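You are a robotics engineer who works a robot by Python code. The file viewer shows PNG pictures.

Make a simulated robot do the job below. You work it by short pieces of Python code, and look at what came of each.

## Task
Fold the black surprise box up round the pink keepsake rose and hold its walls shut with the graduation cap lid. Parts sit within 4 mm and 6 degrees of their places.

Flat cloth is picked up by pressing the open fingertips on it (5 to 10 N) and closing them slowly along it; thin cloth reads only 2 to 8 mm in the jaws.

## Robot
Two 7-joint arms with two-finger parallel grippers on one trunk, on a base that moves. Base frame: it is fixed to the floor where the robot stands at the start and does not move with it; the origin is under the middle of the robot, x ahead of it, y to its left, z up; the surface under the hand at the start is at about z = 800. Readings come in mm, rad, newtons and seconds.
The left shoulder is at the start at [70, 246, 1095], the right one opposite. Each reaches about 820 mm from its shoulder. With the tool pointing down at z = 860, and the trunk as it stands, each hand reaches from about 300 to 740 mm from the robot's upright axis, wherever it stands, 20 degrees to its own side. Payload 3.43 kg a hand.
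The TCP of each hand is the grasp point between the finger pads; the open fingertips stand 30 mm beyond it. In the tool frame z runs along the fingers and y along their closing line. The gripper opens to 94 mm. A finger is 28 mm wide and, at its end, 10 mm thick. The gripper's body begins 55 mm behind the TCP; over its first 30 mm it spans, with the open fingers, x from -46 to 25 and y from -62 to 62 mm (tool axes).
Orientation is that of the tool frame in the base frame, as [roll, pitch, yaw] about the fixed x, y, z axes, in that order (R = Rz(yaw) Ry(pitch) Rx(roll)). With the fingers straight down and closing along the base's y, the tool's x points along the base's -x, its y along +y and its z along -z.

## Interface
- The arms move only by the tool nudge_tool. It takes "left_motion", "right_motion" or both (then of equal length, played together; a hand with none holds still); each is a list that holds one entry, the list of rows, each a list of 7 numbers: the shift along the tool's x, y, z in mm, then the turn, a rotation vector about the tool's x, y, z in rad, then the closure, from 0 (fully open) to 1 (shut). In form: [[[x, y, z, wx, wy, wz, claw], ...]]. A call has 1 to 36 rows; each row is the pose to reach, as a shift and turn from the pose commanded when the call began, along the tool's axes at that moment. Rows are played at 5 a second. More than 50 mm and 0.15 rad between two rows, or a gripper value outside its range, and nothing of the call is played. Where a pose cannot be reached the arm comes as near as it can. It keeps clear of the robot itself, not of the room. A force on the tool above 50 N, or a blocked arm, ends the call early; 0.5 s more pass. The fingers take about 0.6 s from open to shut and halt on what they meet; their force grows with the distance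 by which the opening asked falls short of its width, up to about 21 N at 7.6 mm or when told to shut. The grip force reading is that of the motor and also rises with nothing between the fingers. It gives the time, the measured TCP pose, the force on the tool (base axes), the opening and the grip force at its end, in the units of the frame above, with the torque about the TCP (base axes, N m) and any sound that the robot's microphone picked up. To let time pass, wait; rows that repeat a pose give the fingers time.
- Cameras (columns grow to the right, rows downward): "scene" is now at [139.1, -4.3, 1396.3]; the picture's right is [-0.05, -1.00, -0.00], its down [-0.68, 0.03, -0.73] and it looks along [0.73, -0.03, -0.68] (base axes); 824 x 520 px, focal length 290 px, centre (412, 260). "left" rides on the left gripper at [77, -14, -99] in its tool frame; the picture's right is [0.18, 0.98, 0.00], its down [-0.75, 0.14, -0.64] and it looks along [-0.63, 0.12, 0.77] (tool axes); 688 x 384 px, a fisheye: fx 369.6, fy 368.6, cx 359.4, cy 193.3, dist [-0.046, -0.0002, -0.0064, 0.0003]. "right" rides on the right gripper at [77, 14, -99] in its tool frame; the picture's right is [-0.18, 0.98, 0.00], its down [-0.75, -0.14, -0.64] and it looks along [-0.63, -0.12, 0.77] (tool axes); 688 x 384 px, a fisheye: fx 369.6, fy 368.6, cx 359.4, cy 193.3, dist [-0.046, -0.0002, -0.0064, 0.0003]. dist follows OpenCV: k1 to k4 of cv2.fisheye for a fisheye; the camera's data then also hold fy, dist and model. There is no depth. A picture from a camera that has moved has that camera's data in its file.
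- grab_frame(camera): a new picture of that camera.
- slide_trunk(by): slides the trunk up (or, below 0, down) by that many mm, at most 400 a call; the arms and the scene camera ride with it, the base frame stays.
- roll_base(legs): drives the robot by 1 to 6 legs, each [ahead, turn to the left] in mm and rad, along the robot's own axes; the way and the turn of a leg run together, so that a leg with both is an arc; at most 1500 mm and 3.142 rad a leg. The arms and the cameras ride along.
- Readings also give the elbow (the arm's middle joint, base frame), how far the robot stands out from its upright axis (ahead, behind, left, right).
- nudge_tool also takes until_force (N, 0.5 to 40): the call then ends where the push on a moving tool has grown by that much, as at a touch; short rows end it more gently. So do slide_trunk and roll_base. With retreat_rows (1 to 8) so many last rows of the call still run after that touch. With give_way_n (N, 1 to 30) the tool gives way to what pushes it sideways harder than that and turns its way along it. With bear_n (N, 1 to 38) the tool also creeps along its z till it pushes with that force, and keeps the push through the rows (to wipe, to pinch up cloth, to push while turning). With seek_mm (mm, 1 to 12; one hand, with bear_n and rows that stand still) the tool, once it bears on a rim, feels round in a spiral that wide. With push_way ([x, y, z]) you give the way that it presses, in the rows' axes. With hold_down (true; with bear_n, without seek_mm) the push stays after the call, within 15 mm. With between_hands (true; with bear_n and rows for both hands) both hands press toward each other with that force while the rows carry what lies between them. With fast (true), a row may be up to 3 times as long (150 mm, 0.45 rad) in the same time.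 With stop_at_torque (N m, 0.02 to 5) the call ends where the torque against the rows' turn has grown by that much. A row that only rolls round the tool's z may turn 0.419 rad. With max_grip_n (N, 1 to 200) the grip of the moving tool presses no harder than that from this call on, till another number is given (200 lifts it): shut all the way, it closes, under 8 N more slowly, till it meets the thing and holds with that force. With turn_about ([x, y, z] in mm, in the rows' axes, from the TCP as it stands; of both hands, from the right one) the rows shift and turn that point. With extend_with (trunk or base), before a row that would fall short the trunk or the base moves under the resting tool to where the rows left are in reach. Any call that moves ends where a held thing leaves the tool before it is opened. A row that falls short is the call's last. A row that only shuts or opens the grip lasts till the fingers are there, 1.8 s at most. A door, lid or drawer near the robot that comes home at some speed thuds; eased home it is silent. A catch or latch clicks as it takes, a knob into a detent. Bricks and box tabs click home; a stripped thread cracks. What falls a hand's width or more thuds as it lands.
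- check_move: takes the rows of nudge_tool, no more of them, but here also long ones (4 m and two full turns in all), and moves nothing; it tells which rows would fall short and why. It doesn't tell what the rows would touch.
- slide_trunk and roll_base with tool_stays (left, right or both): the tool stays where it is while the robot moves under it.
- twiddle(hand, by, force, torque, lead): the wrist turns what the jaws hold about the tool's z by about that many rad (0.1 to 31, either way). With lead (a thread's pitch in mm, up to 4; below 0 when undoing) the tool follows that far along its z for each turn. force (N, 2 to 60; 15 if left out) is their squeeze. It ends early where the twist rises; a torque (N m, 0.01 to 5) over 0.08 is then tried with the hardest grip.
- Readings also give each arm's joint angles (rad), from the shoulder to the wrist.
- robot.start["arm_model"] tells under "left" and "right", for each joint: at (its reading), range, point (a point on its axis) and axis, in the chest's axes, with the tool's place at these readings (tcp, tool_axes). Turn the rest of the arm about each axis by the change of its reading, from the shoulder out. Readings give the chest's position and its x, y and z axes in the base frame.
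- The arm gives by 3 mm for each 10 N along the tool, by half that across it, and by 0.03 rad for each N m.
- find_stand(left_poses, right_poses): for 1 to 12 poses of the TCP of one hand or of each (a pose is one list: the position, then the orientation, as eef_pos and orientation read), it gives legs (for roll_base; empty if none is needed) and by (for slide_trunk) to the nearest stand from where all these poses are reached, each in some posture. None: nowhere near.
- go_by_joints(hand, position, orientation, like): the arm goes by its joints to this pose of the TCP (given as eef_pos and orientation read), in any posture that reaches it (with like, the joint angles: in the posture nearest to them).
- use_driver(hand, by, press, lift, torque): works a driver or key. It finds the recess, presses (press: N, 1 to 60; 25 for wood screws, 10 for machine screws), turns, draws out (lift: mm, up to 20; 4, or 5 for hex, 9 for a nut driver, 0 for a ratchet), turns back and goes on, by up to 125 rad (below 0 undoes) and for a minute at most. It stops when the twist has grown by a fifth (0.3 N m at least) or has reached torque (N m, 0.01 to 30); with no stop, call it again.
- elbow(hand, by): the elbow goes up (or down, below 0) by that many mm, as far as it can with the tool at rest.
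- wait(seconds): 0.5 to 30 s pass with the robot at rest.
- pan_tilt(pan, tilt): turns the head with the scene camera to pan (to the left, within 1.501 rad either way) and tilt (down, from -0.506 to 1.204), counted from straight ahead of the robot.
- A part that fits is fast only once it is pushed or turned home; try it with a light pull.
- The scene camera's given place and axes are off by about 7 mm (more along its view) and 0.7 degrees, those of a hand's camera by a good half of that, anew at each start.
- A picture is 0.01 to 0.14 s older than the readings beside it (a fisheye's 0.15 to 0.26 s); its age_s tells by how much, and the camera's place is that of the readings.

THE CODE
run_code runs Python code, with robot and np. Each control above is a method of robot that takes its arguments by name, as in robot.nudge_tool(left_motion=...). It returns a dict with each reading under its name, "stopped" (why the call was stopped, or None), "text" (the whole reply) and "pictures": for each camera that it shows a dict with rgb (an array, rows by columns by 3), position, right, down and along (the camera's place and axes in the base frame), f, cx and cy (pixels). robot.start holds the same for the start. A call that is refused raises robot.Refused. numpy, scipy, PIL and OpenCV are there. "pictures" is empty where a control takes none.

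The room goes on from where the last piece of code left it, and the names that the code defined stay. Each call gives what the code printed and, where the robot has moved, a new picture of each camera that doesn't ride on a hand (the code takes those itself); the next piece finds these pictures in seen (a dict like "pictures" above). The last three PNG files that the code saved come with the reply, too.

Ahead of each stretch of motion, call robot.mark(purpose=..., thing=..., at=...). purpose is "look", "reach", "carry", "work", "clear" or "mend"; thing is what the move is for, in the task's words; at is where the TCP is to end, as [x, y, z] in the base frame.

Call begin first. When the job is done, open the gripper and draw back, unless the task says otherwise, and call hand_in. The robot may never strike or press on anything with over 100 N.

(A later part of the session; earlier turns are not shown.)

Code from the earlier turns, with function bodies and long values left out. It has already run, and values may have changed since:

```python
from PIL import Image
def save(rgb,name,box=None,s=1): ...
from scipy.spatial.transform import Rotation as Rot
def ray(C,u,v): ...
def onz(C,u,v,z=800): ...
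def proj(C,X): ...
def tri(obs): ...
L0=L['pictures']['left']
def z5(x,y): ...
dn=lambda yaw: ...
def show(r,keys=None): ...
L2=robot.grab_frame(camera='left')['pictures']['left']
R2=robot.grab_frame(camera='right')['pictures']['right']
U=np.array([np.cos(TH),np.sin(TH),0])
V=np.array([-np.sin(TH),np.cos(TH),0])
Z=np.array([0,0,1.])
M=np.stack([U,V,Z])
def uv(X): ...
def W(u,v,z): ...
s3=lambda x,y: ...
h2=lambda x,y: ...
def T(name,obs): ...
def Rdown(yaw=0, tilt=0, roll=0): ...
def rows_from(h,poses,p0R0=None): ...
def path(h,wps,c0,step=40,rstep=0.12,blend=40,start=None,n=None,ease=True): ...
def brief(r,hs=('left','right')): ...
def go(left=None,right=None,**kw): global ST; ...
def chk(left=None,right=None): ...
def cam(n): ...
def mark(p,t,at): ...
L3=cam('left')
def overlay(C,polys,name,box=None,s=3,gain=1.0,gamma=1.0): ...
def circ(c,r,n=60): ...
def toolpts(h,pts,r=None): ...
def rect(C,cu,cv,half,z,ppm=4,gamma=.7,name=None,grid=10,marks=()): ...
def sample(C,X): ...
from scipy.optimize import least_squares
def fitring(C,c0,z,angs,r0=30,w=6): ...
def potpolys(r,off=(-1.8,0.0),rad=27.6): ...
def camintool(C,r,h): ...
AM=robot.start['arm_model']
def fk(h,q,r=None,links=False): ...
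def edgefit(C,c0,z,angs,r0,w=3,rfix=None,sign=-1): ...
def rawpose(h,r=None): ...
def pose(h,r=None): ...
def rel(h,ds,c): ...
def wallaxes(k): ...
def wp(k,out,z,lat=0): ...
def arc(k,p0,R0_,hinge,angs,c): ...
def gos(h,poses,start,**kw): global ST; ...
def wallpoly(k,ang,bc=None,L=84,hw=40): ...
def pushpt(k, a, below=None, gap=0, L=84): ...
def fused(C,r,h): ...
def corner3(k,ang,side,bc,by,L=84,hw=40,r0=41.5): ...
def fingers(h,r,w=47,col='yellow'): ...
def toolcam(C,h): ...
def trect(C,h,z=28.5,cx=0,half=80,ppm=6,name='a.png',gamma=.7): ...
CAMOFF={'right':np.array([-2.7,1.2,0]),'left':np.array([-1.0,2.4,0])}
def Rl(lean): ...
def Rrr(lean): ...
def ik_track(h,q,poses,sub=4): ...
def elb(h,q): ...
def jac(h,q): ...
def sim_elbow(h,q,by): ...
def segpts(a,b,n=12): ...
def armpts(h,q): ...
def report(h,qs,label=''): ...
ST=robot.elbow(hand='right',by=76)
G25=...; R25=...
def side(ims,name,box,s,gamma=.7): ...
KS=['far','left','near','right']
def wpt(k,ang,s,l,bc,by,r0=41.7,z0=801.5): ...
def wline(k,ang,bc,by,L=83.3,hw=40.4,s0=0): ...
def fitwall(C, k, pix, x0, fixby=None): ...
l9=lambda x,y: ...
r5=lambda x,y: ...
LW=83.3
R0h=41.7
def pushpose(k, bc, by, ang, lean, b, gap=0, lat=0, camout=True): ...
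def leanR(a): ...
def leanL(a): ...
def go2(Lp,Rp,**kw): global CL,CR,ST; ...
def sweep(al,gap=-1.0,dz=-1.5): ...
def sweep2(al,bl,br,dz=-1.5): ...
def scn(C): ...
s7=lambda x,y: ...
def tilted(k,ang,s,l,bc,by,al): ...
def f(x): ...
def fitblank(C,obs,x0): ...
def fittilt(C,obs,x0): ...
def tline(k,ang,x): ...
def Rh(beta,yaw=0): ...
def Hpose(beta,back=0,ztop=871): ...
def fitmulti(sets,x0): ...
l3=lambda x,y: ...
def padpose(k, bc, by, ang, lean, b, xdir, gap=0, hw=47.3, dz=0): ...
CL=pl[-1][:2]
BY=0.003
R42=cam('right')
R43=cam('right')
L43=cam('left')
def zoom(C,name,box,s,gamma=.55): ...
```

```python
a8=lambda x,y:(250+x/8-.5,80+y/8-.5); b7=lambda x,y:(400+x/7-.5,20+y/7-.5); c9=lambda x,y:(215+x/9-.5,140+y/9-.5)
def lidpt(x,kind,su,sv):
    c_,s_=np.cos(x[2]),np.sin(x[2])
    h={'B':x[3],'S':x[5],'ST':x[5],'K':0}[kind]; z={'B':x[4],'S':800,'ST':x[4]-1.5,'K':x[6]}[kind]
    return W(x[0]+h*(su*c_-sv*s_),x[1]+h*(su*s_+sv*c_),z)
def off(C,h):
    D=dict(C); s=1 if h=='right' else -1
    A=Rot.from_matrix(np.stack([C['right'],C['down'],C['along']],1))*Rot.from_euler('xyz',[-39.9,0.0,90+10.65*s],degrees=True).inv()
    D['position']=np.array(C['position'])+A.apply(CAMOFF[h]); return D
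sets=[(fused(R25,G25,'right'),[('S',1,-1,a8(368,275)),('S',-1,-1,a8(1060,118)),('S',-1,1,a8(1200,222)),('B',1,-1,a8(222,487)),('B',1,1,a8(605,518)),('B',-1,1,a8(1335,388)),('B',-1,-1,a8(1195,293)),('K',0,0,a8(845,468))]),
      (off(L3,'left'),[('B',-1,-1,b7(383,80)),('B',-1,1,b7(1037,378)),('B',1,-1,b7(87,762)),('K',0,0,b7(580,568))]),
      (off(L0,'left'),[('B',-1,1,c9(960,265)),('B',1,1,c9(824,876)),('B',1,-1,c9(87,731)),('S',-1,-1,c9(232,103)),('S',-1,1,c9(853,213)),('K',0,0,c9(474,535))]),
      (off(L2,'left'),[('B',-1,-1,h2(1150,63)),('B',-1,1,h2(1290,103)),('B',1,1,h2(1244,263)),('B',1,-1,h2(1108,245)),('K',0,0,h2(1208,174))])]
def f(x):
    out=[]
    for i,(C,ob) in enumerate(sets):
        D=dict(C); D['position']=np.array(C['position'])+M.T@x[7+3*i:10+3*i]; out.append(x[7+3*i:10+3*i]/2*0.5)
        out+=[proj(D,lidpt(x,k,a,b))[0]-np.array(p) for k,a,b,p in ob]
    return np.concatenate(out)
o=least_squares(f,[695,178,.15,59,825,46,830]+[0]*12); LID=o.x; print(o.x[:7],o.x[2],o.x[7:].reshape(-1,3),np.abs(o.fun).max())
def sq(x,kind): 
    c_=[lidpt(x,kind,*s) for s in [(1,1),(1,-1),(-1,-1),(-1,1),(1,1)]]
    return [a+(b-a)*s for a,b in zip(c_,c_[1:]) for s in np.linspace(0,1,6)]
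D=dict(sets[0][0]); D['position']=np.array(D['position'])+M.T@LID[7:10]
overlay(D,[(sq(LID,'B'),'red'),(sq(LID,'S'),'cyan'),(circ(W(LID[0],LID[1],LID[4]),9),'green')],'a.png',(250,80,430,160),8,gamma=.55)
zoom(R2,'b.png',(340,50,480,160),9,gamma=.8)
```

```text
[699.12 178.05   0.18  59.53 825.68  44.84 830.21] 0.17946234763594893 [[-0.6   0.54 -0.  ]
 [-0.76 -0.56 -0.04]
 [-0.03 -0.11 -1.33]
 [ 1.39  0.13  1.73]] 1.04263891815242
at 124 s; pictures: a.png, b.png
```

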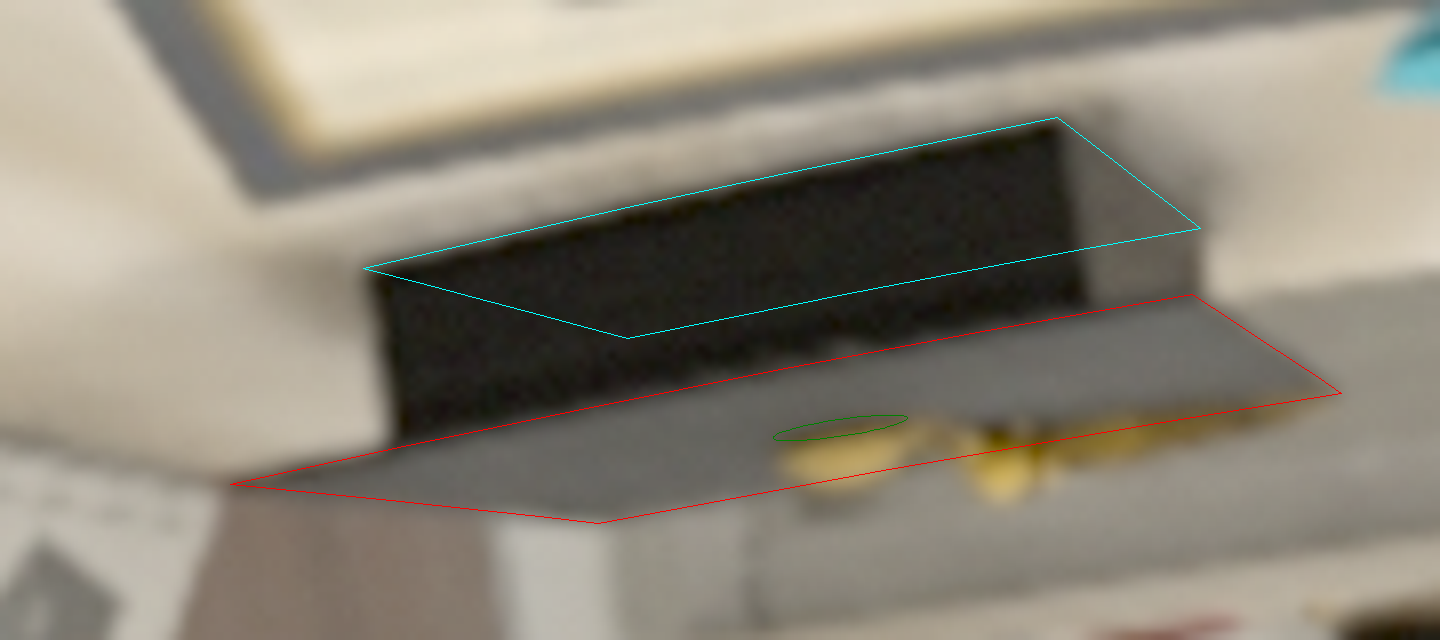

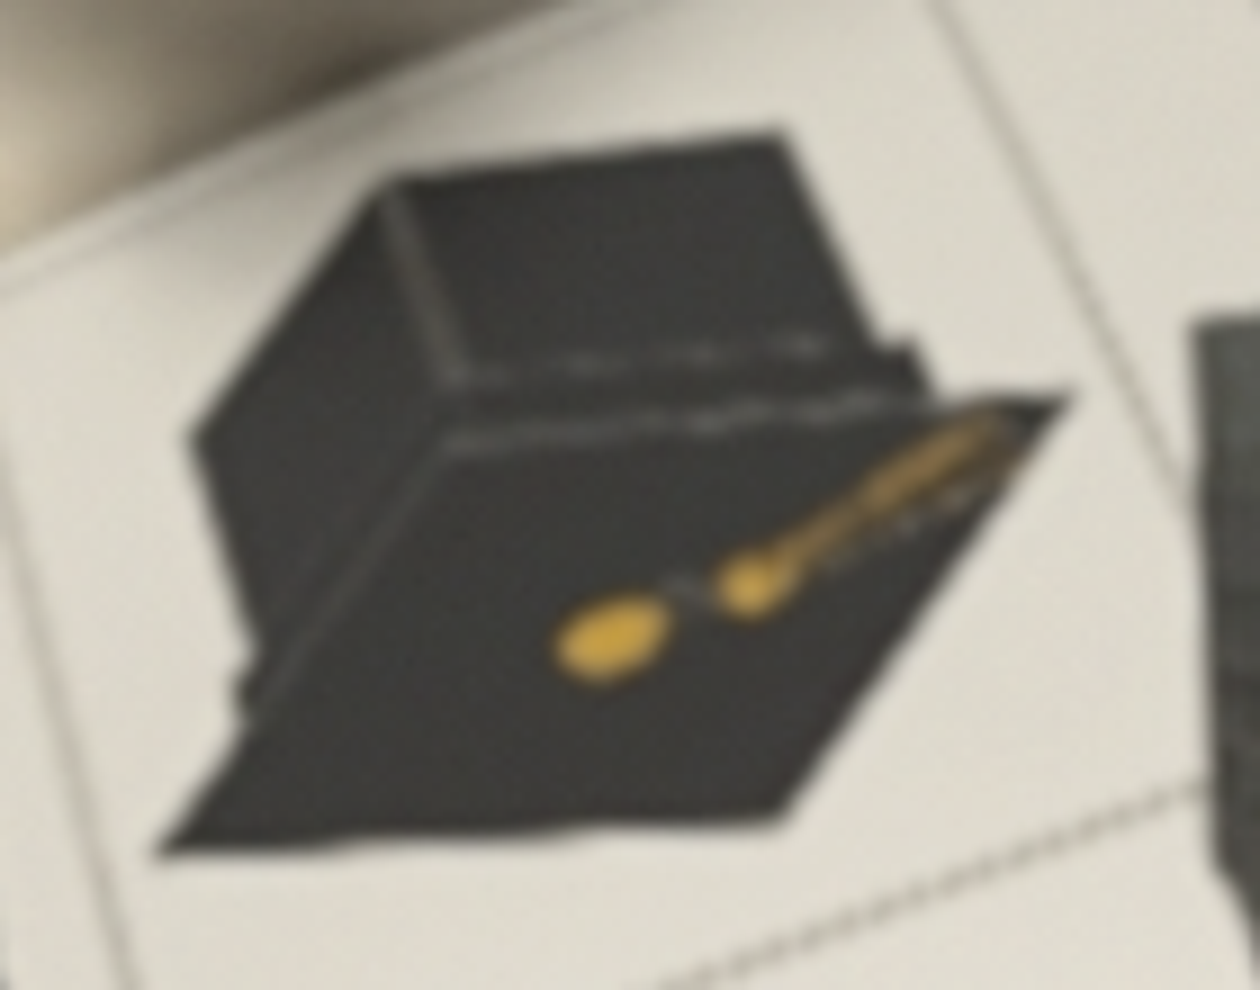

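```python
BC=np.array([674.8,-158.6]); bc=BC
def Hpose(beta,back=0,ztop=875,bc=None,by=0):
    bc=BC if bc is None else bc
    Q=Rh(beta,by); n=W(np.cos(by),np.sin(by),0); edge=W(*bc,ztop)-n*(42.4+back); return edge-Q.apply([24,0,-56]),Q
def basemove(d,a):
    x,y,h=ST['robot x, y, heading']
    if abs(a)<1e-6: dx,dy=d,0
    else: dx,dy=d/a*np.sin(a),d/a*(1-np.cos(a))
    c0=np.array([x,y,0.]); c1=c0+Rot.from_euler('z',h).apply([dx,dy,0]); Q=Rot.from_euler('z',a)
    fwd=lambda p,R_:(c1+Q.apply(p-c0),Q*R_)       # pose carried along by the base
    inv=lambda p,R_:(c0+Q.inv().apply(p-c1),Q.inv()*R_)
    return fwd,inv
Rtop=(W(650,-165,985),Rdown(np.pi/2+0.5))
up=path('right',[(W(674,-159,915),Rdown(np.pi/2),0.3),(*Rtop,0)],0.3)
qtop=ik_track('right',ST['right_joint angles'],up)[-1]
for d,a in [(-60,-0.35),(-100,-0.3),(-80,-0.45),(-130,-0.35),(-160,-0.2),(-160,-0.4)]:
    fwd,inv=basemove(d,a); st=fwd(*Rtop)
    pp=path('right',[(W(535,-170,930),Rh(35),0),(*Hpose(18,97,895),0)],0,start=st,rstep=.13)+path('right',[(*Hpose(12,-3),0)],0,start=Hpose(18,97,895))
    qs=ik_track('right',qtop,[(*inv(p,Q),0) for p,Q,_ in pp]); lim=np.array(AM['right']['range']); mg=np.min([np.minimum(q-lim[:,0],lim[:,1]-q) for q in qs],0)
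    l=fk('right',qs[-1],links=True)[2]; E=[uv(fwd(fk('right',q,links=True)[2][3],Rot.identity())[0]) for q in qs]
    print((d,a),'start',uv(st[0]).round(),len(pp),'margin',mg.min().round(2),mg.argmin()+1,'q',qs[-1],'elbow',E[-1].round(),'minv',np.min(np.array(E)[:,1]).round(),'err',np.linalg.norm(fk('right',qs[-1])[0]-inv(*pp[-1][:2])[0]).round(1))
    chk(right=[(W(674,-159,915),Rdown(np.pi/2),0.3),(*Rtop,0),(*inv(W(535,-170,930),Rh(35)),0),(*inv(*Hpose(18,97,895)),0),(*inv(*Hpose(12,-3)),0)])
```

```text
(-60, -0.35) start [ 577. -312.  985.] 23 margin 0.0 2 q [ 1.9  -0.39  0.69  1.75 -2.02 -1.8   0.02] elbow [ 506. -344. 1159.] minv -597.0 err 0.1
every row is in reach
(-100, -0.3) start [ 542. -299.  985.] 22 margin 0.0 2 q [ 1.93 -0.4   0.6   1.66 -2.03 -1.65 -0.02] elbow [ 471. -333. 1165.] minv -591.0 err 0.1
right hand would fall short: row 5 (row 5: the arm would meet the other arm; short by 15.0 mm and 0.017 rad; the last pose is in reach with the trunk moved by 100.0 mm; with extend_with the robot looks for a place from which the rows are in reach)
(-80, -0.45) start [ 544. -348.  985.] 23 margin 0.0 2 q [ 1.83 -0.4   0.73  1.61 -2.16 -1.69 -0.15] elbow [ 472. -369. 1140.] minv -617.0 err 0.3
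every row is in reach
(-130, -0.35) start [ 508. -319.  985.] 23 margin 0.0 2 q [ 1.87 -0.4   0.61  1.52 -2.13 -1.54 -0.15] elbow [ 438. -350. 1149.] minv -604.0 err 0.3
right hand would fall short: row 5 (row 5: the arm would meet the other arm; short by 41.0 mm and 0.035 rad; the last pose is in reach with the trunk moved by 100.0 mm; with extend_with the robot looks for a place from which the rows are in reach)
(-160, -0.2) start [ 491. -275.  985.] 22 margin 0.1 2 q [ 1.88 -0.3   0.55  1.53 -2.09 -1.54 -0.12] elbow [ 441. -343. 1154.] minv -578.0 err 0.1
right hand would fall short: row 5 (row 5: the arm would meet the other arm; short by 80.0 mm and 0.105 rad; the last pose is in reach with the trunk moved by 150.0 mm; with extend_with the robot looks for a place from which the rows are in reach)
(-160, -0.4) start [ 472. -338.  985.] 23 margin 0.0 2 q [ 1.78 -0.4   0.64  1.35 -2.23 -1.42 -0.29] elbow [ 404. -364. 1127.] minv -615.0 err 0.3
right hand would fall short: row 5 (row 5: the arm would meet the robot's body; short by 75.0 mm and 0.087 rad; the last pose is in reach with the trunk moved by 150.0 mm; with extend_with the robot looks for a place from which the rows are in reach)
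at 124 s; pictures: scene
```

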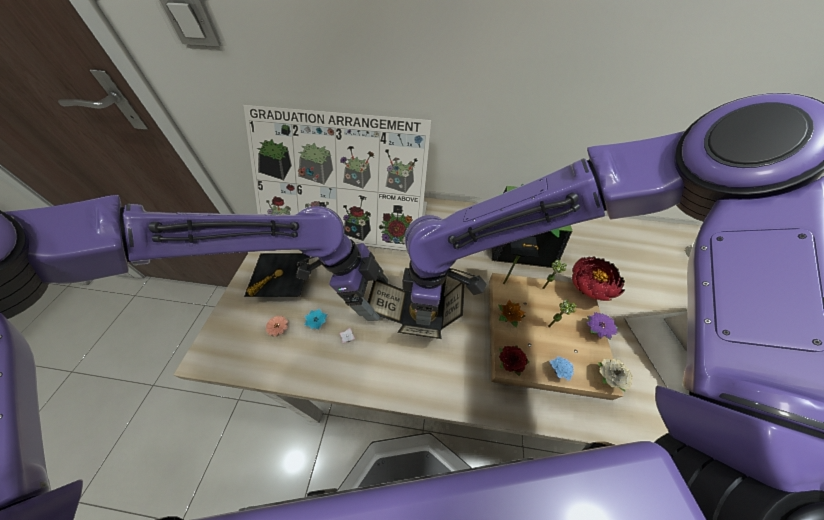

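```python
mark('clear','pink keepsake rose',Rtop[0])
CR=pose('right')
Lp=[(CL[0],CL[1],c_) for c_ in (0.12,0.0)]; Rp=[(CR[0],CR[1],c_) for c_ in (0.38,0.31)]
go2(Lp,Rp,max_grip_n=200)
Ltop=(W(690,5,945),Rdown(-0.35)*Rot.from_euler('x',0))
def RL(lean,pitch=15): # default yaw, body leaning left by lean and to the far side by pitch
    return Rot.from_rotvec(-U*np.radians(lean))*Rot.from_rotvec(V*np.radians(pitch))*Rdown(BY)
print(uv(RL(25).apply([0,0,-1])))
Ltop=(W(690,-5,940),Rot.from_euler('z',-0.15)*RL(25,13))
pr=path('right',[(CR[0]+W(0,0,88),CR[1],0.31),(*Rtop,0.0)],0.31,start=CR,step=26,blend=30)
pl=path('left',[(CL[0]+W(0,22,38),CL[1],0),(*Ltop,0)],0,start=CL,step=26,rstep=0.125,blend=20); N=max(len(pl),len(pr))
pr=path('right',[(CR[0]+W(0,0,88),CR[1],0.31),(*Rtop,0.0)],0.31,start=CR,step=26,blend=30,n=N)
pl=path('left',[(CL[0]+W(0,22,38),CL[1],0),(*Ltop,0)],0,start=CL,step=26,rstep=0.125,blend=20,n=N)
for (p,Q,c_),(p2,Q2,c2) in zip(pl,pr): print([uv(p+Q.apply([0,s*50,30])).round() for s in(1,-1)],uv(p2).round(),round(c2,2))
chk(left=pl,right=pr); report('left',ik_track('left',ST['left_joint angles'],pl))
```

```text
t 125.0 stopped None
  left uv [674.83 -46.22 845.86] ori [-3.134, 0.385, 1.343] F [ 0.21 -0.46  0.3 ] M [-0.01, -0.02, -0.01] w 94.0 g 0.1 elbow [ 464.72  236.19 1167.4 ] q [1.911, 0.475, 0.974, 1.791, -0.747, -0.963, -0.634]
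  right uv [ 674.52 -159.49  836.83] ori [-3.138, 0.002, -1.8] F [-0.19 -0.05  0.8 ] M [0.0, -0.04, -0.02] w 64.7 g 0.0 elbow [ 648.04 -436.26 1217.3 ] q [2.107, 0.41, 0.82, 1.998, -0.97, -1.096, 0.312]
  left joints allow a turn about the tool's z of: [2.618, -4.712] | right joints allow a turn about the tool's z of: [3.665, -3.665]
[0.26 0.41 0.88]
[array([726., -54., 827.]), array([626., -54., 827.])] [ 674. -160.  842.] 0.31
[array([726., -44., 844.]), array([626., -44., 844.])] [ 674. -160.  853.] 0.31
[array([726., -34., 857.]), array([626., -38., 860.])] [ 674. -160.  867.] 0.31
[array([726., -27., 859.]), array([627., -41., 867.])] [ 674. -160.  881.] 0.31
[array([725., -20., 860.]), array([629., -44., 874.])] [ 674. -160.  895.] 0.31
[array([724., -13., 862.]), array([631., -47., 881.])] [ 674. -160.  909.] 0.31
[array([722.,  -7., 864.]), array([634., -49., 888.])] [ 674. -160.  921.] 0.31
[array([719.,  -1., 866.]), array([638., -52., 895.])] [ 672. -160.  931.] 0.28
[array([715.,   5., 869.]), array([642., -54., 902.])] [ 669. -161.  939.] 0.24
[array([712.,  10., 872.]), array([646., -56., 908.])] [ 666. -161.  947.] 0.2
[array([708.,  15., 875.]), array([651., -58., 914.])] [ 662. -162.  954.] 0.16
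[array([703.,  19., 879.]), array([657., -60., 920.])] [ 659. -163.  962.] 0.12
[array([698.,  23., 883.]), array([663., -61., 925.])] [ 656. -164.  970.] 0.08
[array([693.,  26., 888.]), array([669., -61., 930.])] [ 653. -164.  977.] 0.04
[array([690.,  28., 891.]), array([673., -61., 933.])] [ 651. -165.  983.] 0.01
[array([688.,  29., 892.]), array([675., -61., 935.])] [ 650. -165.  985.] 0.0
every row is in reach
 {'scard': 606, 'pick': 305, 'gcard': 213, 'planter': 344, 'orange': 300} margin 0.7 j 2 end elbow [ 461.  190. 1240.] q [ 2.18  0.29  0.75  1.5   0.07 -1.47  0.51] maxstep 0.1
at 125 s; pictures: scene
```

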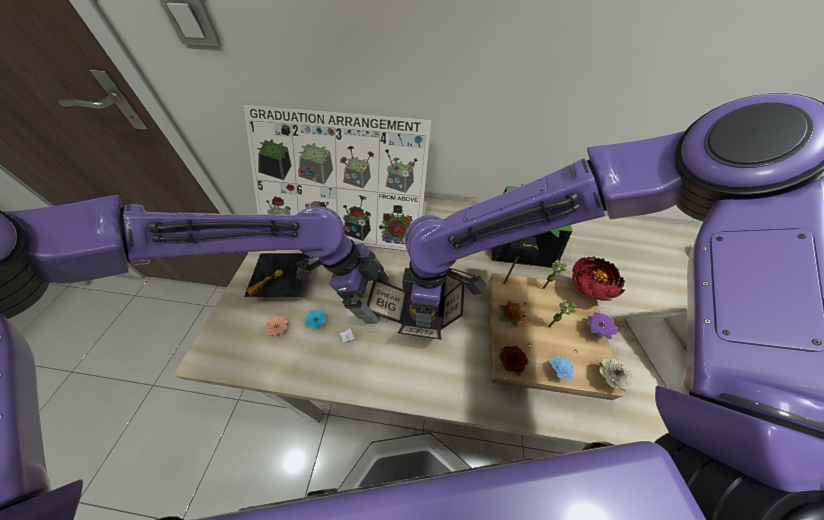

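```python
go2(pl,pr)
S44=cam('scene'); L44=cam('left'); G44=ST
mark('reach','surprise box near wall',Hpose(18,97,895)[0])
ST=robot.roll_base(legs=[[-80,-0.45]],tool_stays='left'); brief(ST); print(ST['robot x, y, heading'],ST['chest position'],ST['head pan, tilt'])
S45=cam('scene'); L45=cam('left'); R45=cam('right'); G45=ST
save(L45['rgb'],'l.png',s=2); save(R45['rgb'],'r.png',s=2)
```

```text
t 128.6 stopped None
  left uv [690.66  -3.61 939.73] ori [-2.697, -0.211, 2.664] F [ 0.44 -0.1   0.1 ] M [0.01, 0.0, 0.02] w 94.0 g 0.0 elbow [ 460.28  187.34 1237.1 ] q [2.178, 0.293, 0.745, 1.489, 0.079, -1.478, 0.513]
  right uv [ 649.67 -165.39  985.23] ori [3.136, -0.004, -1.305] F [-0.1  -0.44  0.2 ] M [-0.03, 0.0, -0.01] w 93.3 g 0.0 elbow [ 613.15 -486.27 1263.2 ] q [2.339, 0.565, 1.051, 2.068, -0.579, -1.499, -0.105]
  left joints allow a turn about the tool's z of: [4.887, -2.967] | right joints allow a turn about the tool's z of: [4.014, -3.84]
t 133.3 stopped None
  left uv [687.18   0.15 939.78] ori [-2.69, -0.216, 2.669] F [ 0.49  0.12 -0.2 ] M [-0.03, 0.02, -0.04] w 94.0 g 0.1 elbow [ 460.95  204.46 1238.3 ] q [2.429, 0.798, 0.391, 1.644, -0.037, -1.473, 0.546]
  right uv [ 544.2  -346.44  985.75] ori [3.141, -0.006, -1.75] F [ 0.44 -0.1   1.1 ] M [0.0, -0.04, -0.01] w 93.3 g 0.1 elbow [ 375.44 -621.92 1260.9 ] q [2.332, 0.569, 1.059, 2.073, -0.592, -1.503, -0.089]
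[116.0, -238.8, -0.389] [116.6, -238.3, 1096.4] [-0.148, 0.922]
at 133 s; pictures: scene, l.png, r.png
```

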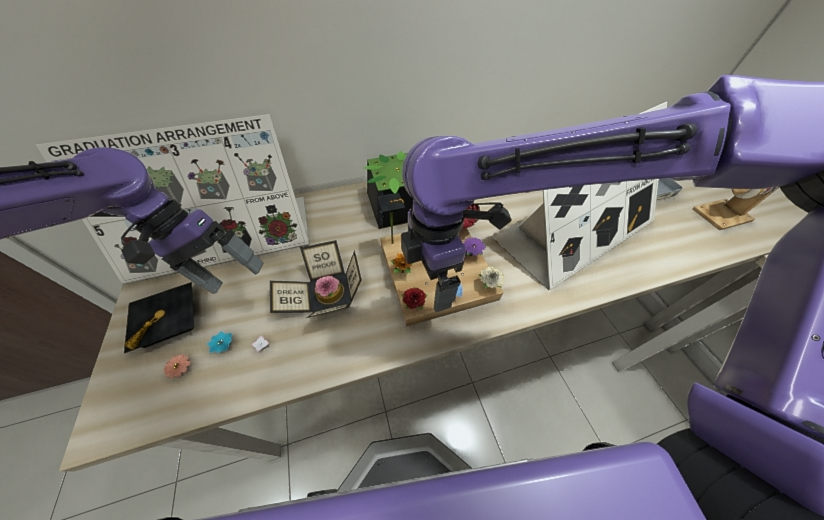

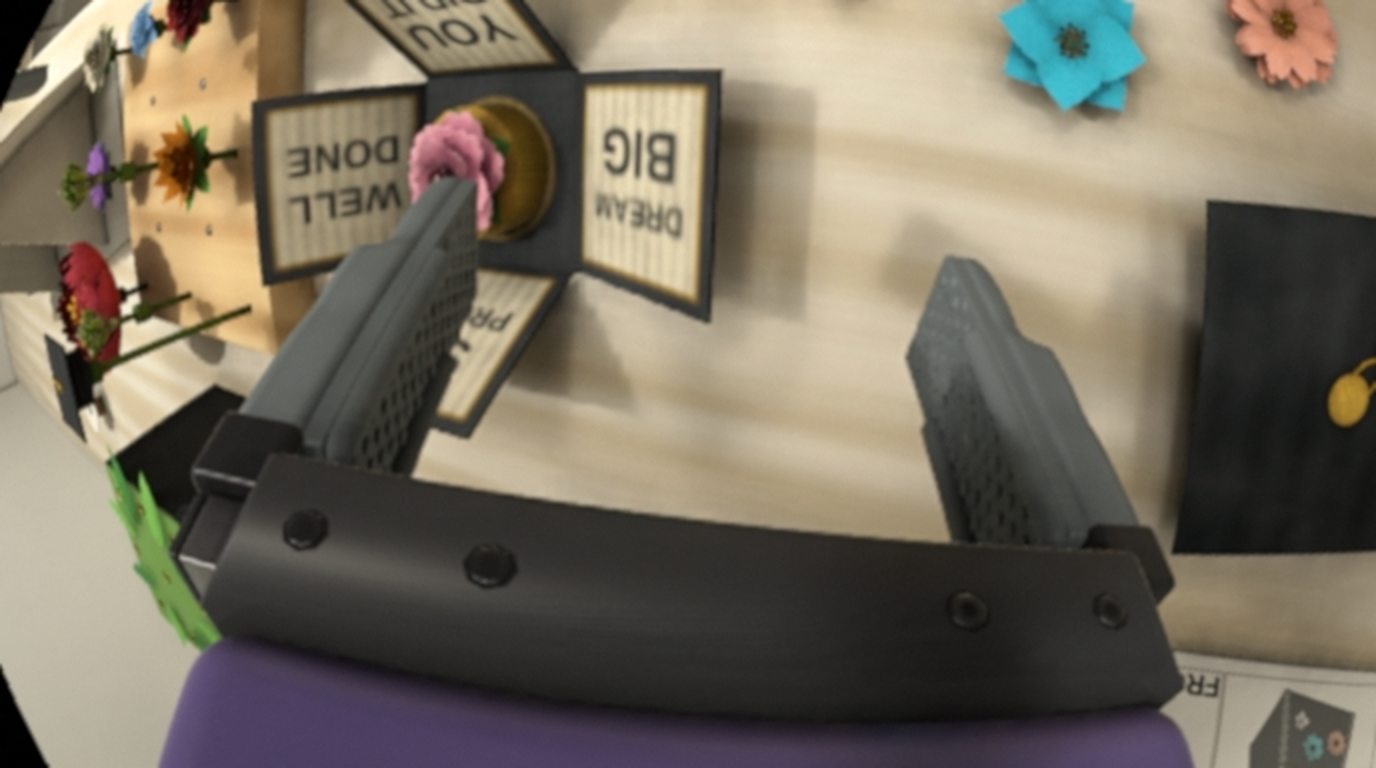

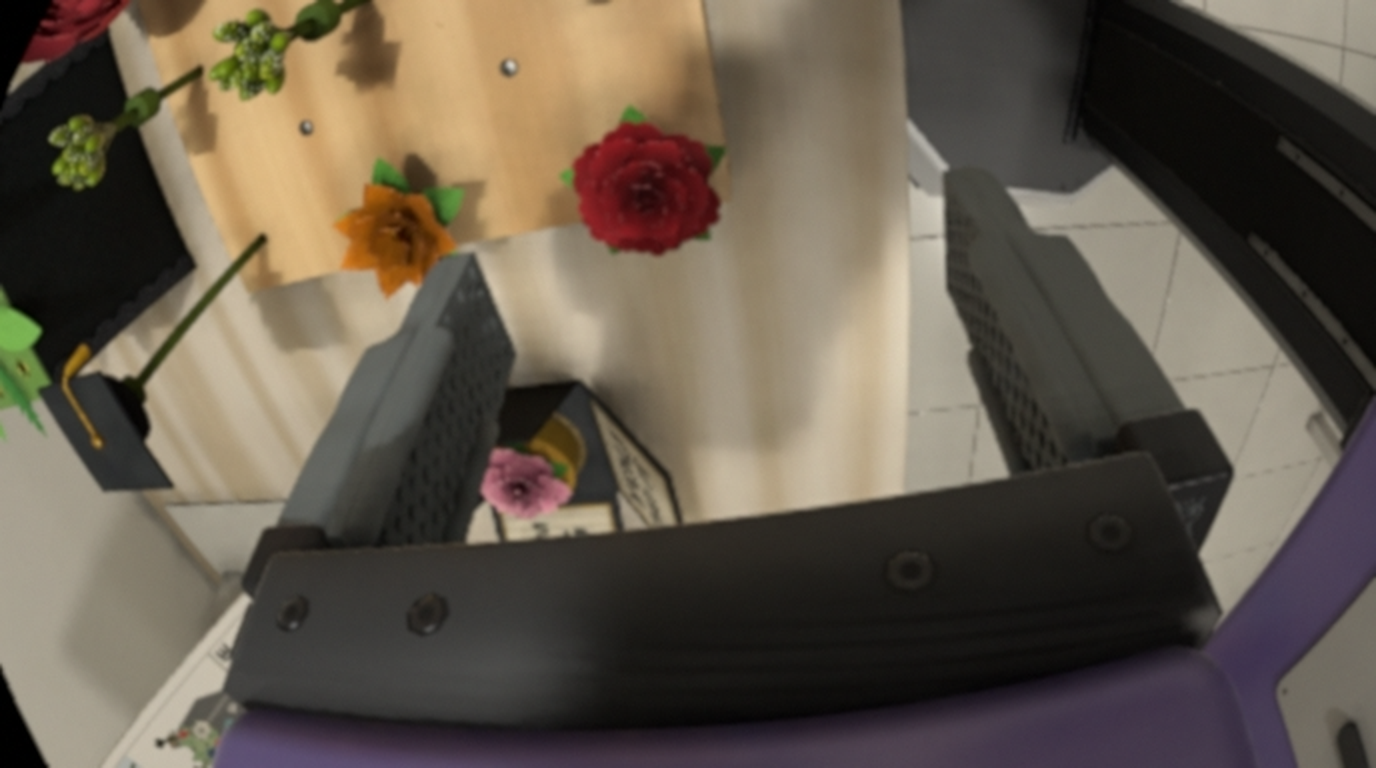

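```python
oL=[('left',83.3,40.4,h2(722,69)),('left',83.3,-40.4,h2(711,323)),('left',0,41,h2(577,69)),('left',0,-41,h2(577,273)),('right',83.3,-40.4,h2(252,101)),('right',83.3,40.4,h2(264,286)),('right',0,-41,h2(428,81)),('far',83.3,40.4,h2(469,437))]
x=fitmulti([(fused(L45,G45,'left'),oL,0.7)],[675,-158,0,60,27,60,68])
BL=x[:2].copy()
PITCH=10
def cap(ang,lean,b,gap=0,bc=None,uo=10,pitch=None):
    bc=BL if bc is None else bc; pitch=PITCH if pitch is None else pitch
    n=V; th_=np.radians(ang); lm=np.radians(lean); pt=np.radians(pitch)
    d=n*np.cos(th_)+Z*np.sin(th_); up=n*np.sin(lm)+Z*np.cos(lm); out=n*np.cos(lm)-Z*np.sin(lm)
    hg=W(*bc,800.8)+n*R0h; nrm=n*np.sin(th_)-Z*np.cos(th_)
    C=hg+d*LW+nrm*0.7-up*b if ang<90-lean else hg+d*(LW-b)+nrm*0.7
    return C-out*47.3+up*(30*np.cos(pt)+14*np.sin(pt))+U*(30*np.sin(pt)+uo)+n*gap,RL(lean,pitch)
BY=0.0
Lhold=(W(BL[0]+15,BL[1],896),RL(0,PITCH))
Rpin=Hpose(16,97,892); Rhold=Hpose(12,-3)
lw=[(*cap(27,25,17,14),0),(*cap(27,25,17,14),0),(*cap(70,25,15),0),(*cap(113,25,9),0),(*cap(113,0,9),0),(*Lhold,0.05),(*Lhold,0.05),(Lhold[0]+Z*30,Lhold[1],0),(*pushpose('far',BL,0,60,15,15,5,camout=False),0.6),(*pushpose('far',BL,0,94,15,15,camout=False),0.6)]
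rw=[(W(535,-170,930),Rh(35),0)]+[(*Rpin,0)]*5+[(*Rhold,0)]*4
chk(left=lw,right=rw)
pp=path('right',[(W(520,-200,935),Rh(38,0.1),0),(*Hpose(16,135,894),0)],0,rstep=.13,step=34,blend=50)
for p,Q,_ in pp: print(uv(p).round(),[uv(p+Q.apply(a)).round() for a in [(0,-55,30),(-46,0,-55),(0,0,-190)]])
qs=ik_track('right',ST['right_joint angles'],pp); report('right',qs); chk(right=pp)
```

```text
bc [ 676.41 -156.58] yaw 0.0108 far,left,near,right [58.87 26.05 60.   65.52] camshift [ 0.   -0.   -0.68] res 1.06
every row is in reach
[ 544. -342.  984.] [array([ 599., -338.,  955.]), array([ 538., -295., 1038.]), array([ 539., -338., 1174.])]
[ 542. -334.  981.] [array([ 598., -326.,  955.]), array([ 530., -286., 1033.]), array([ 529., -323., 1171.])]
[ 540. -324.  978.] [array([ 597., -310.,  954.]), array([ 521., -275., 1026.]), array([ 516., -306., 1165.])]
[ 539. -313.  974.] [array([ 595., -295.,  952.]), array([ 511., -265., 1019.]), array([ 502., -290., 1159.])]
[ 537. -303.  971.] [array([ 592., -280.,  951.]), array([ 502., -256., 1012.]), array([ 487., -276., 1152.])]
[ 535. -292.  967.] [array([ 588., -265.,  949.]), array([ 493., -247., 1004.]), array([ 473., -263., 1144.])]
[ 534. -282.  963.] [array([ 584., -250.,  947.]), array([ 485., -240.,  996.]), array([ 459., -252., 1135.])]
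[ 532. -272.  960.] [array([ 580., -235.,  944.]), array([ 478., -234.,  988.]), array([ 445., -242., 1126.])]
[ 530. -261.  956.] [array([ 575., -220.,  941.]), array([ 471., -228.,  979.]), array([ 431., -234., 1116.])]
[ 528. -251.  953.] [array([ 569., -206.,  938.]), array([ 465., -224.,  971.]), array([ 418., -228., 1106.])]
[ 527. -240.  949.] [array([ 563., -192.,  934.]), array([ 460., -219.,  963.]), array([ 406., -223., 1095.])]
[ 525. -230.  945.] [array([ 557., -179.,  930.]), array([ 455., -216.,  955.]), array([ 396., -219., 1084.])]
[ 523. -220.  942.] [array([ 551., -166.,  926.]), array([ 452., -213.,  947.]), array([ 386., -217., 1073.])]
[ 522. -209.  938.] [array([ 544., -153.,  921.]), array([ 450., -210.,  939.]), array([ 377., -215., 1062.])]
[ 522. -198.  929.] [array([ 541., -141.,  911.]), array([ 451., -205.,  926.]), array([ 372., -213., 1044.])]
[ 529. -185.  907.] [array([ 551., -129.,  891.]), array([ 458., -190.,  895.]), array([ 365., -195., 1002.])]
[ 537. -172.  881.] [array([ 563., -116.,  869.]), array([ 468., -174.,  860.]), array([ 362., -177.,  956.])]
[ 542. -163.  863.] [array([ 570., -107.,  854.]), array([ 476., -163.,  837.]), array([ 362., -164.,  922.])]
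[ 545. -159.  855.] [array([ 573., -104.,  847.]), array([ 479., -159.,  826.]), array([ 362., -159.,  908.])]
 {'scard': 287, 'pick': 210, 'gcard': 377, 'planter': 337, 'orange': 170} margin 0.0 j 2 end elbow [ 470. -364. 1153.] q [ 1.86 -0.4   0.91  2.   -1.79 -2.18  0.16] maxstep 0.25
every row is in reach
at 133 s; pictures: scene
```

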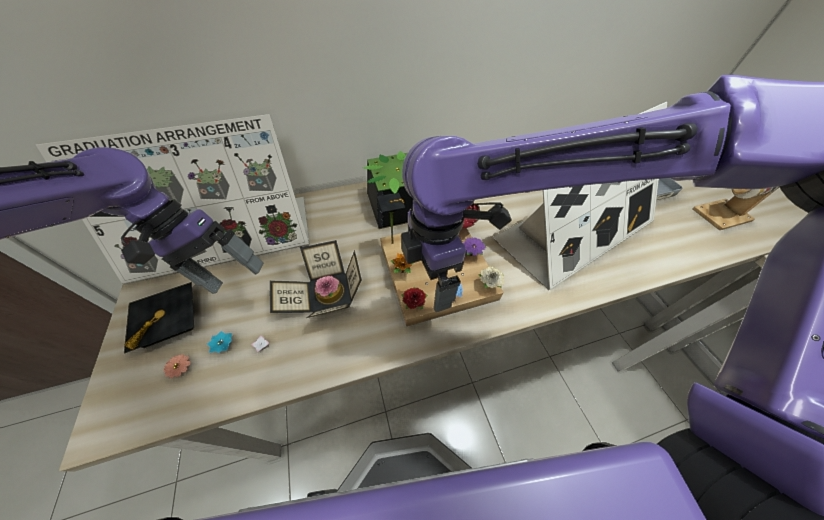

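```python
import inspect
CL=pose('left'); CR=pose('right')
print(brief(ST))
print(uv(CL[0]), uv(CR[0]))
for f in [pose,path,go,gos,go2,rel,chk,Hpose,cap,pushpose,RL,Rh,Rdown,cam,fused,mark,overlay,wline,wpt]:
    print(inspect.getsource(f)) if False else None
print(BC,BL,len(pp))
C=cam('scene'); save(C['rgb'],'s.png',None,1)
```

```text
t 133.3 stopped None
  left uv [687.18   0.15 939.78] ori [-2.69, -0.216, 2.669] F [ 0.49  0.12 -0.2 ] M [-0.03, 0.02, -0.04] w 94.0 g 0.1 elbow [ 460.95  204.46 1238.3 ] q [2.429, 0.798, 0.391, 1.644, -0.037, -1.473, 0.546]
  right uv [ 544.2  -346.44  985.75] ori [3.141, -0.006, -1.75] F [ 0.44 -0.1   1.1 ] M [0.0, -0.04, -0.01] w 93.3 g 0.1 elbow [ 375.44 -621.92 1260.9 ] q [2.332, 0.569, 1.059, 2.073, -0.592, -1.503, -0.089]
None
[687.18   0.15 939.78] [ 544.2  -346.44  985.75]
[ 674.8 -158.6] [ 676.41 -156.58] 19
at 133 s; pictures: s.png
```

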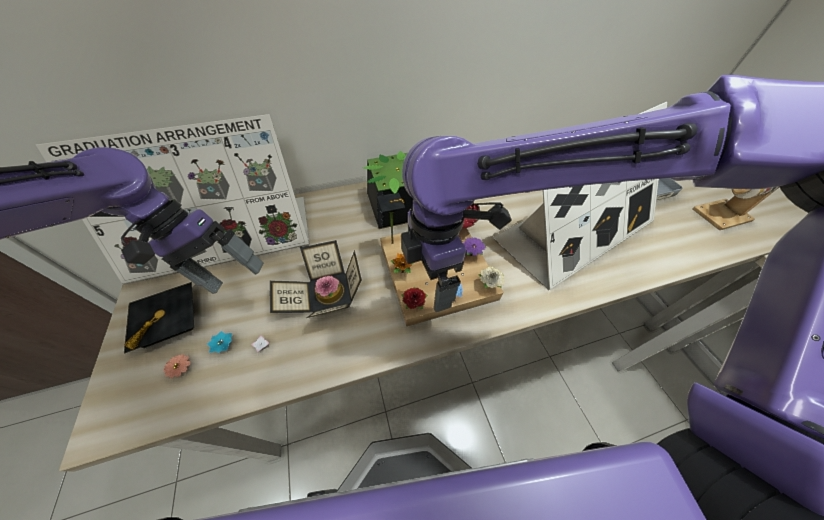

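```python
for p in pp: print(np.round(uv(p[0]),1), np.round(p[1].as_euler('xyz'),2), p[2])
```

```text
[ 543.5 -342.3  984.3] [-3.12 -0.03 -1.71] 0.0
[ 542.1 -334.   981.4] [-3.08 -0.07 -1.62] 0.0
[ 540.4 -323.6  977.8] [-3.04 -0.13 -1.52] 0.0
[ 538.7 -313.2  974.2] [-3.01 -0.19 -1.42] 0.0
[ 537.  -302.8  970.6] [-2.97 -0.25 -1.32] 0.0
[ 535.3 -292.4  967. ] [-2.95 -0.32 -1.22] 0.0
[ 533.6 -282.   963.4] [-2.93 -0.39 -1.12] 0.0
[ 531.8 -271.6  959.8] [-2.92 -0.46 -1.02] 0.0
[ 530.1 -261.2  956.2] [-2.92 -0.53 -0.92] 0.0
[ 528.4 -250.8  952.6] [-2.93 -0.6  -0.81] 0.0
[ 526.7 -240.5  949. ] [-2.95 -0.67 -0.69] 0.0
[ 525.  -230.1  945.4] [-2.97 -0.74 -0.56] 0.0
[ 523.3 -219.7  941.8] [-3.02 -0.8  -0.43] 0.0
[ 521.5 -209.3  938.2] [-3.07 -0.86 -0.28] 0.0
[ 522.2 -198.2  929.2] [ 3.14 -0.92 -0.14] 0.0
[ 528.8 -185.2  906.7] [ 3.13 -1.04 -0.16] 0.0
[ 536.7 -171.9  881.1] [ 3.13 -1.17 -0.19] 0.0
[ 542.2 -162.6  863.2] [ 3.14 -1.25 -0.22] 0.0
[ 544.6 -158.6  855.5] [ 3.14 -1.29 -0.23] 0.0
at 133 s; pictures: none, as the robot has not moved
```

```python
CL=pose('left'); CR=pose('right')
A=cap(27,25,17,gap=16)
print(uv(A[0]))
Lp=path('left',[(A[0]+V*12+Z*35,A[1],0),(A[0],A[1],0)],0,n=19)
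Rp=pp
print([np.round(uv(p[0])) for p in Lp[::3]])
chk(left=Lp,right=Rp)
```

```text
[691.61 -60.88 871.56]
[array([687.,  -2., 939.]), array([689., -15., 930.]), array([690., -29., 920.]), array([691., -41., 910.]), array([692., -51., 897.]), array([692., -57., 882.]), array([692., -61., 872.])]
every row is in reach
at 133 s; pictures: scene
```

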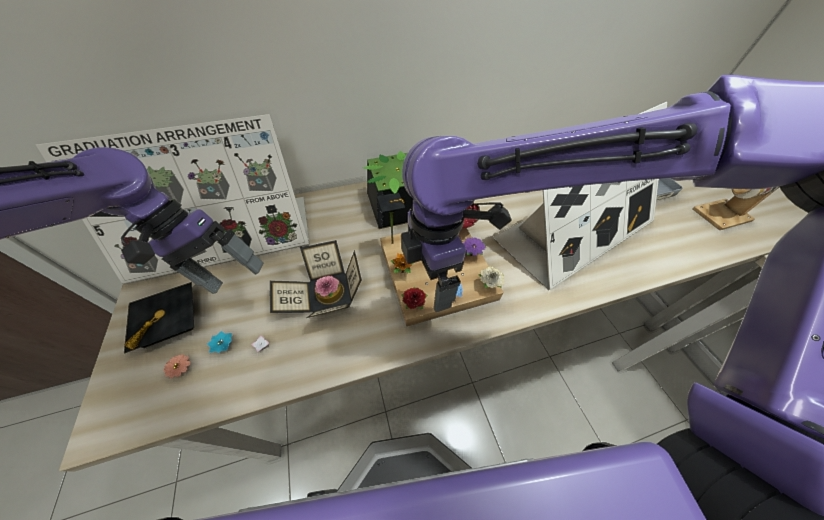

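```python
C=fused(cam('left'),ST,'left')
angs=dict(far=59.5,left=26,near=60,right=67)
overlay(C,[(wline(k,angs[k],BL,0.005),'red') for k in KS],'a.png',None,2,gamma=.7)
```

```text
at 133 s; pictures: a.png
```

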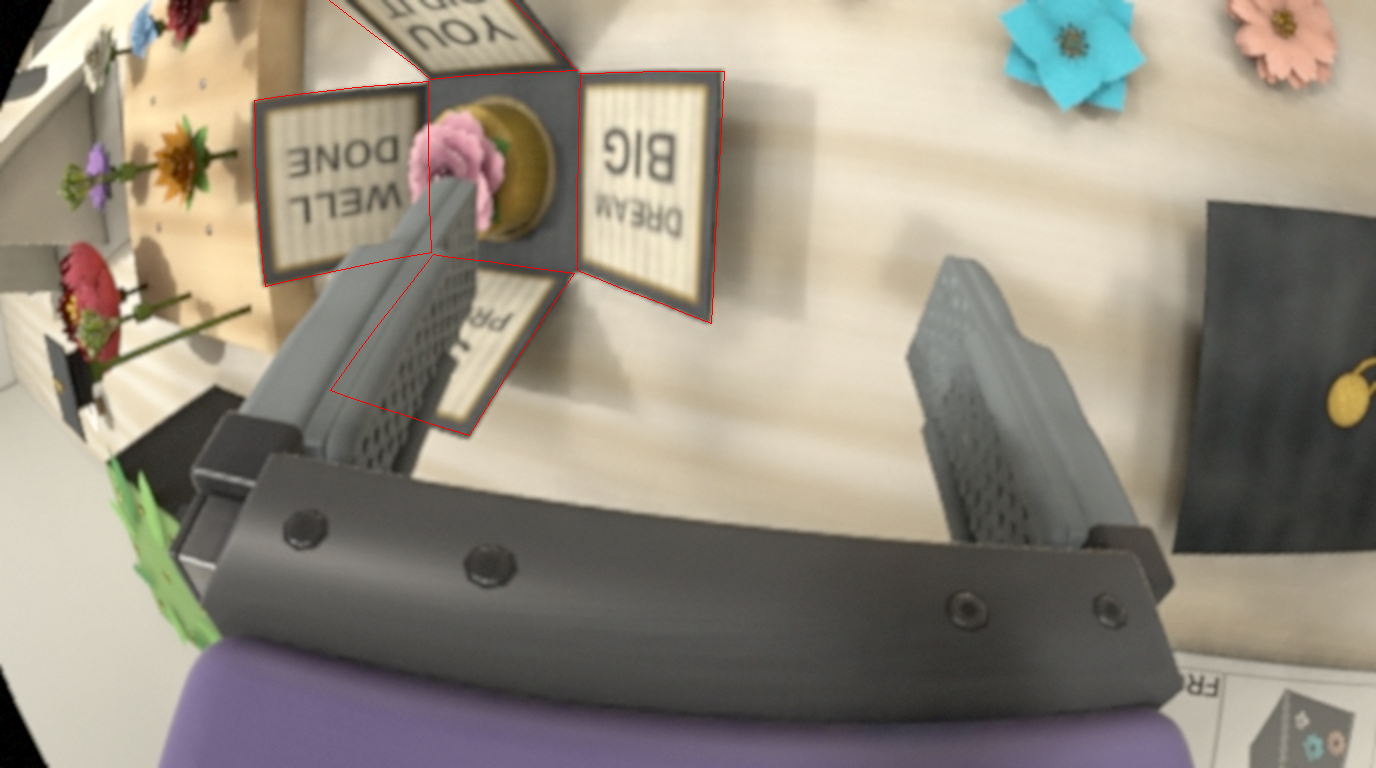

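```python
mark('reach','surprise box walls (near and left)',Rp[-1][0])
go2(Lp,Rp)
Cr=fused(cam('right'),ST,'right'); Cl=fused(cam('left'),ST,'left')
overlay(Cr,[(wline(k,angs[k],BC,0.005),'red') for k in KS],'a.png',None,2,gamma=.7)
overlay(Cl,[(wline(k,angs[k],BL,0.005),'red') for k in KS],'b.png',None,2,gamma=.7)
```

```text
t 138.3 stopped None
  left uv [690.26 -62.9  872.07] ori [-2.703, -0.156, 2.834] F [ 0.08  0.53 -0.3 ] M [-0.02, -0.02, -0.01] w 94.0 g 0.1 elbow [ 488.39  173.25 1225.1 ] q [2.299, 0.691, 0.419, 1.728, -0.154, -1.049, 0.562]
  right uv [ 545.02 -155.2   856.16] ori [-3.127, -1.291, -0.246] F [ 0.58  0.14 -0.7 ] M [0.02, 0.03, 0.0] w 93.3 g 0.1 elbow [ 487.32 -408.62 1089.  ] q [1.625, -0.237, 0.995, 1.997, -1.916, -2.368, 0.038]
  left joints allow a turn about the tool's z of: [4.014, -3.142] | right joints allow a turn about the tool's z of: [3.84, -1.396]
at 138 s; pictures: scene, a.png, b.png
```

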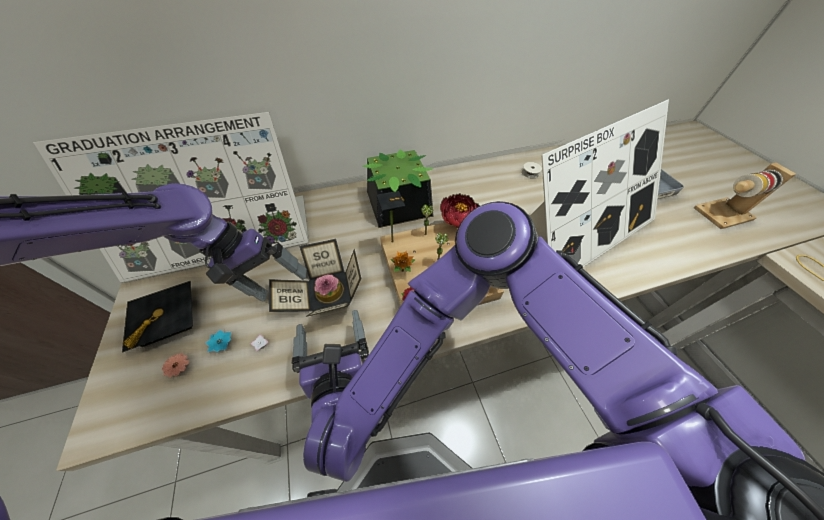

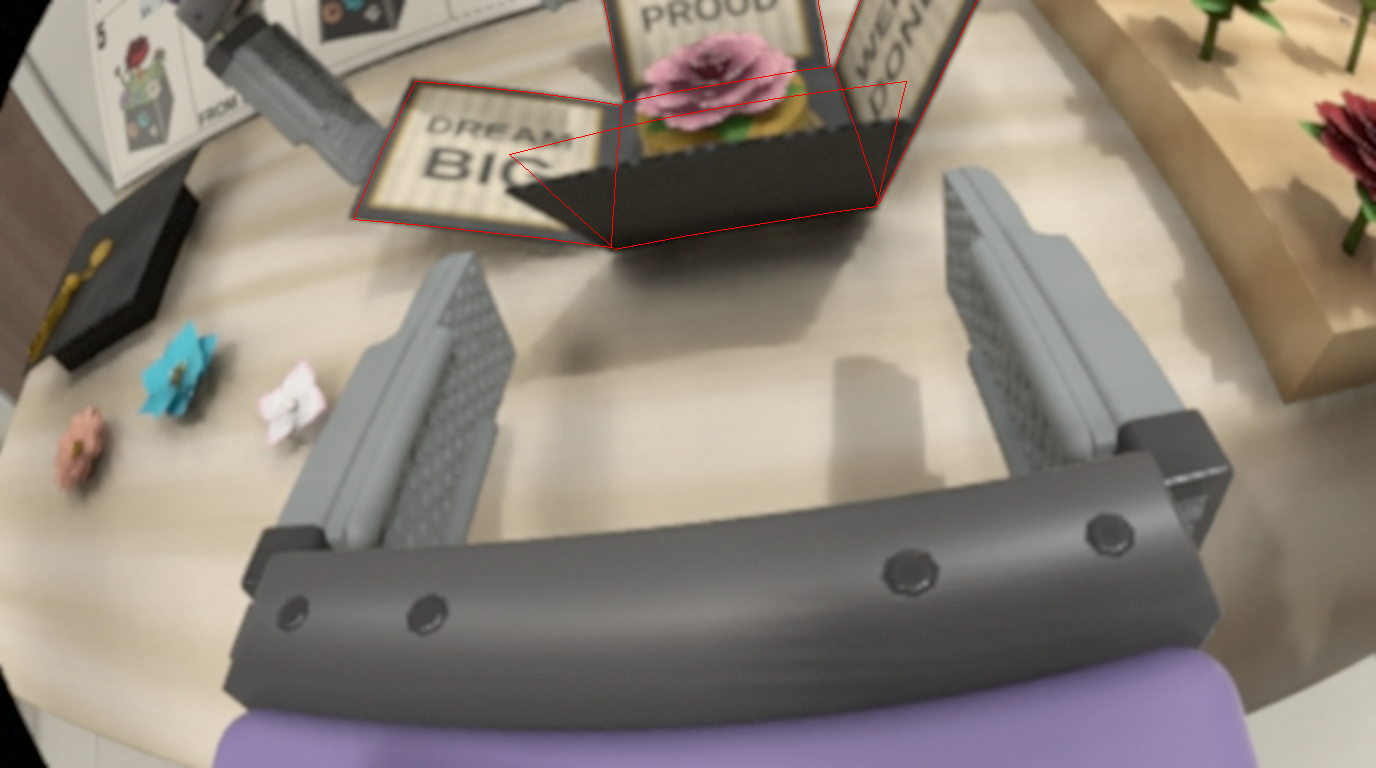

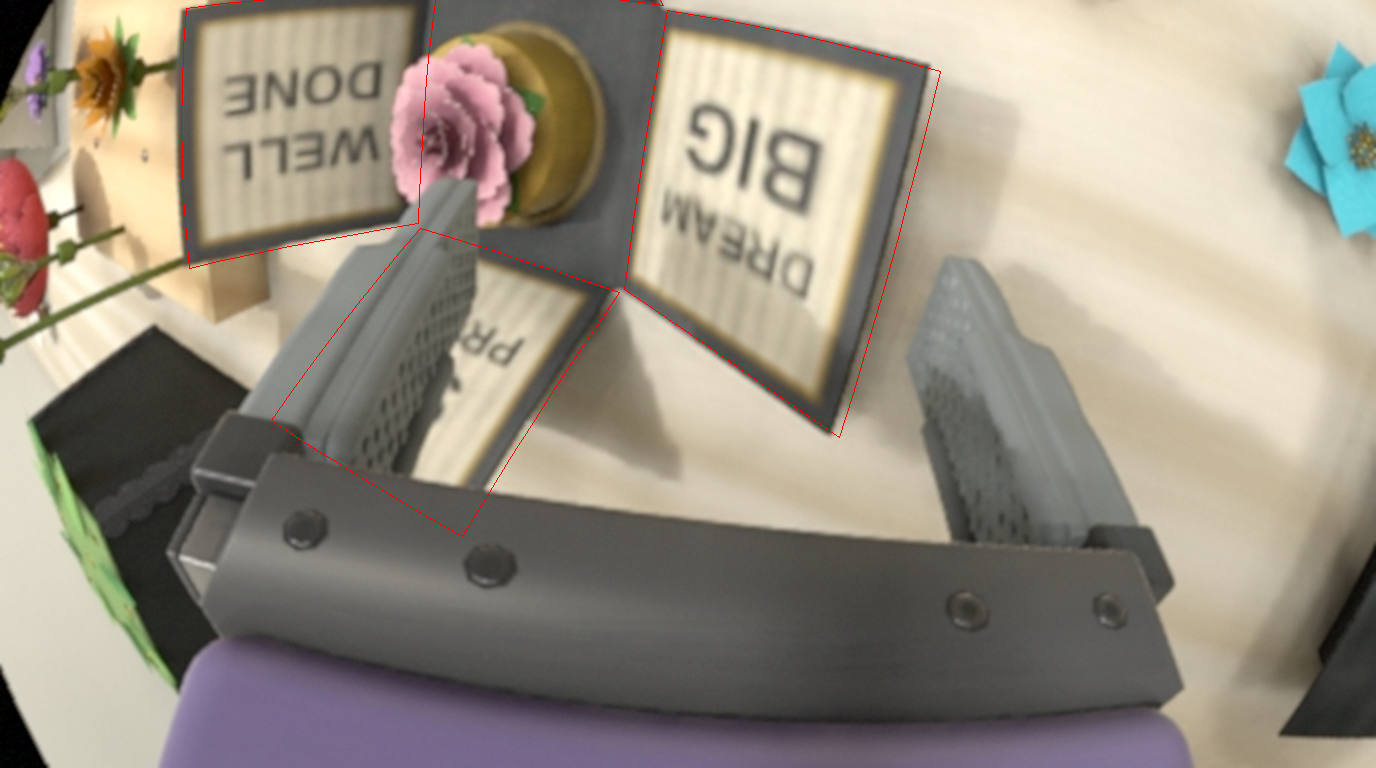

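```python
obs=[('near',83.3,-40.4,h2(507,190)),('near',83.3,40.4,h2(910,121)),('near',0,-40.4,h2(613,249)),('near',0,40.4,h2(877,205)),('left',83.3,40.4,h2(352,217)),('left',83.3,-40.4,h2(414,79))]
x=fitmulti([(Cr,obs,0.5)],[674.8,-158.6,0,59.5,26,56,67])
overlay(Cr,[(wline(k,a,x[:2],x[2]),'red') for k,a in zip(KS,x[3:7])],'a.png',(150,0,550,200),4,gamma=.6)
print(uv(rawpose('right',ST)[0]),uv(fk('right',ST['right_joint angles'],ST)[0]),uv(CR[0]))
print(uv(rawpose('left',ST)[0]),uv(fk('left',ST['left_joint angles'],ST)[0]),uv(CL[0]))
```

```text
bc [ 674.67 -158.41] yaw -0.0032 far,left,near,right [59.5  26.02 54.27 67.  ] camshift [ 0.   -0.   -0.24] res 1.28
[ 544.87 -154.36  856.7 ] [ 545.15 -155.88  855.71] [ 544.62 -158.6   855.49]
[690.47 -62.87 871.9 ] [690.09 -62.93 872.2 ] [691.61 -60.88 871.56]
at 138 s; pictures: a.png
```

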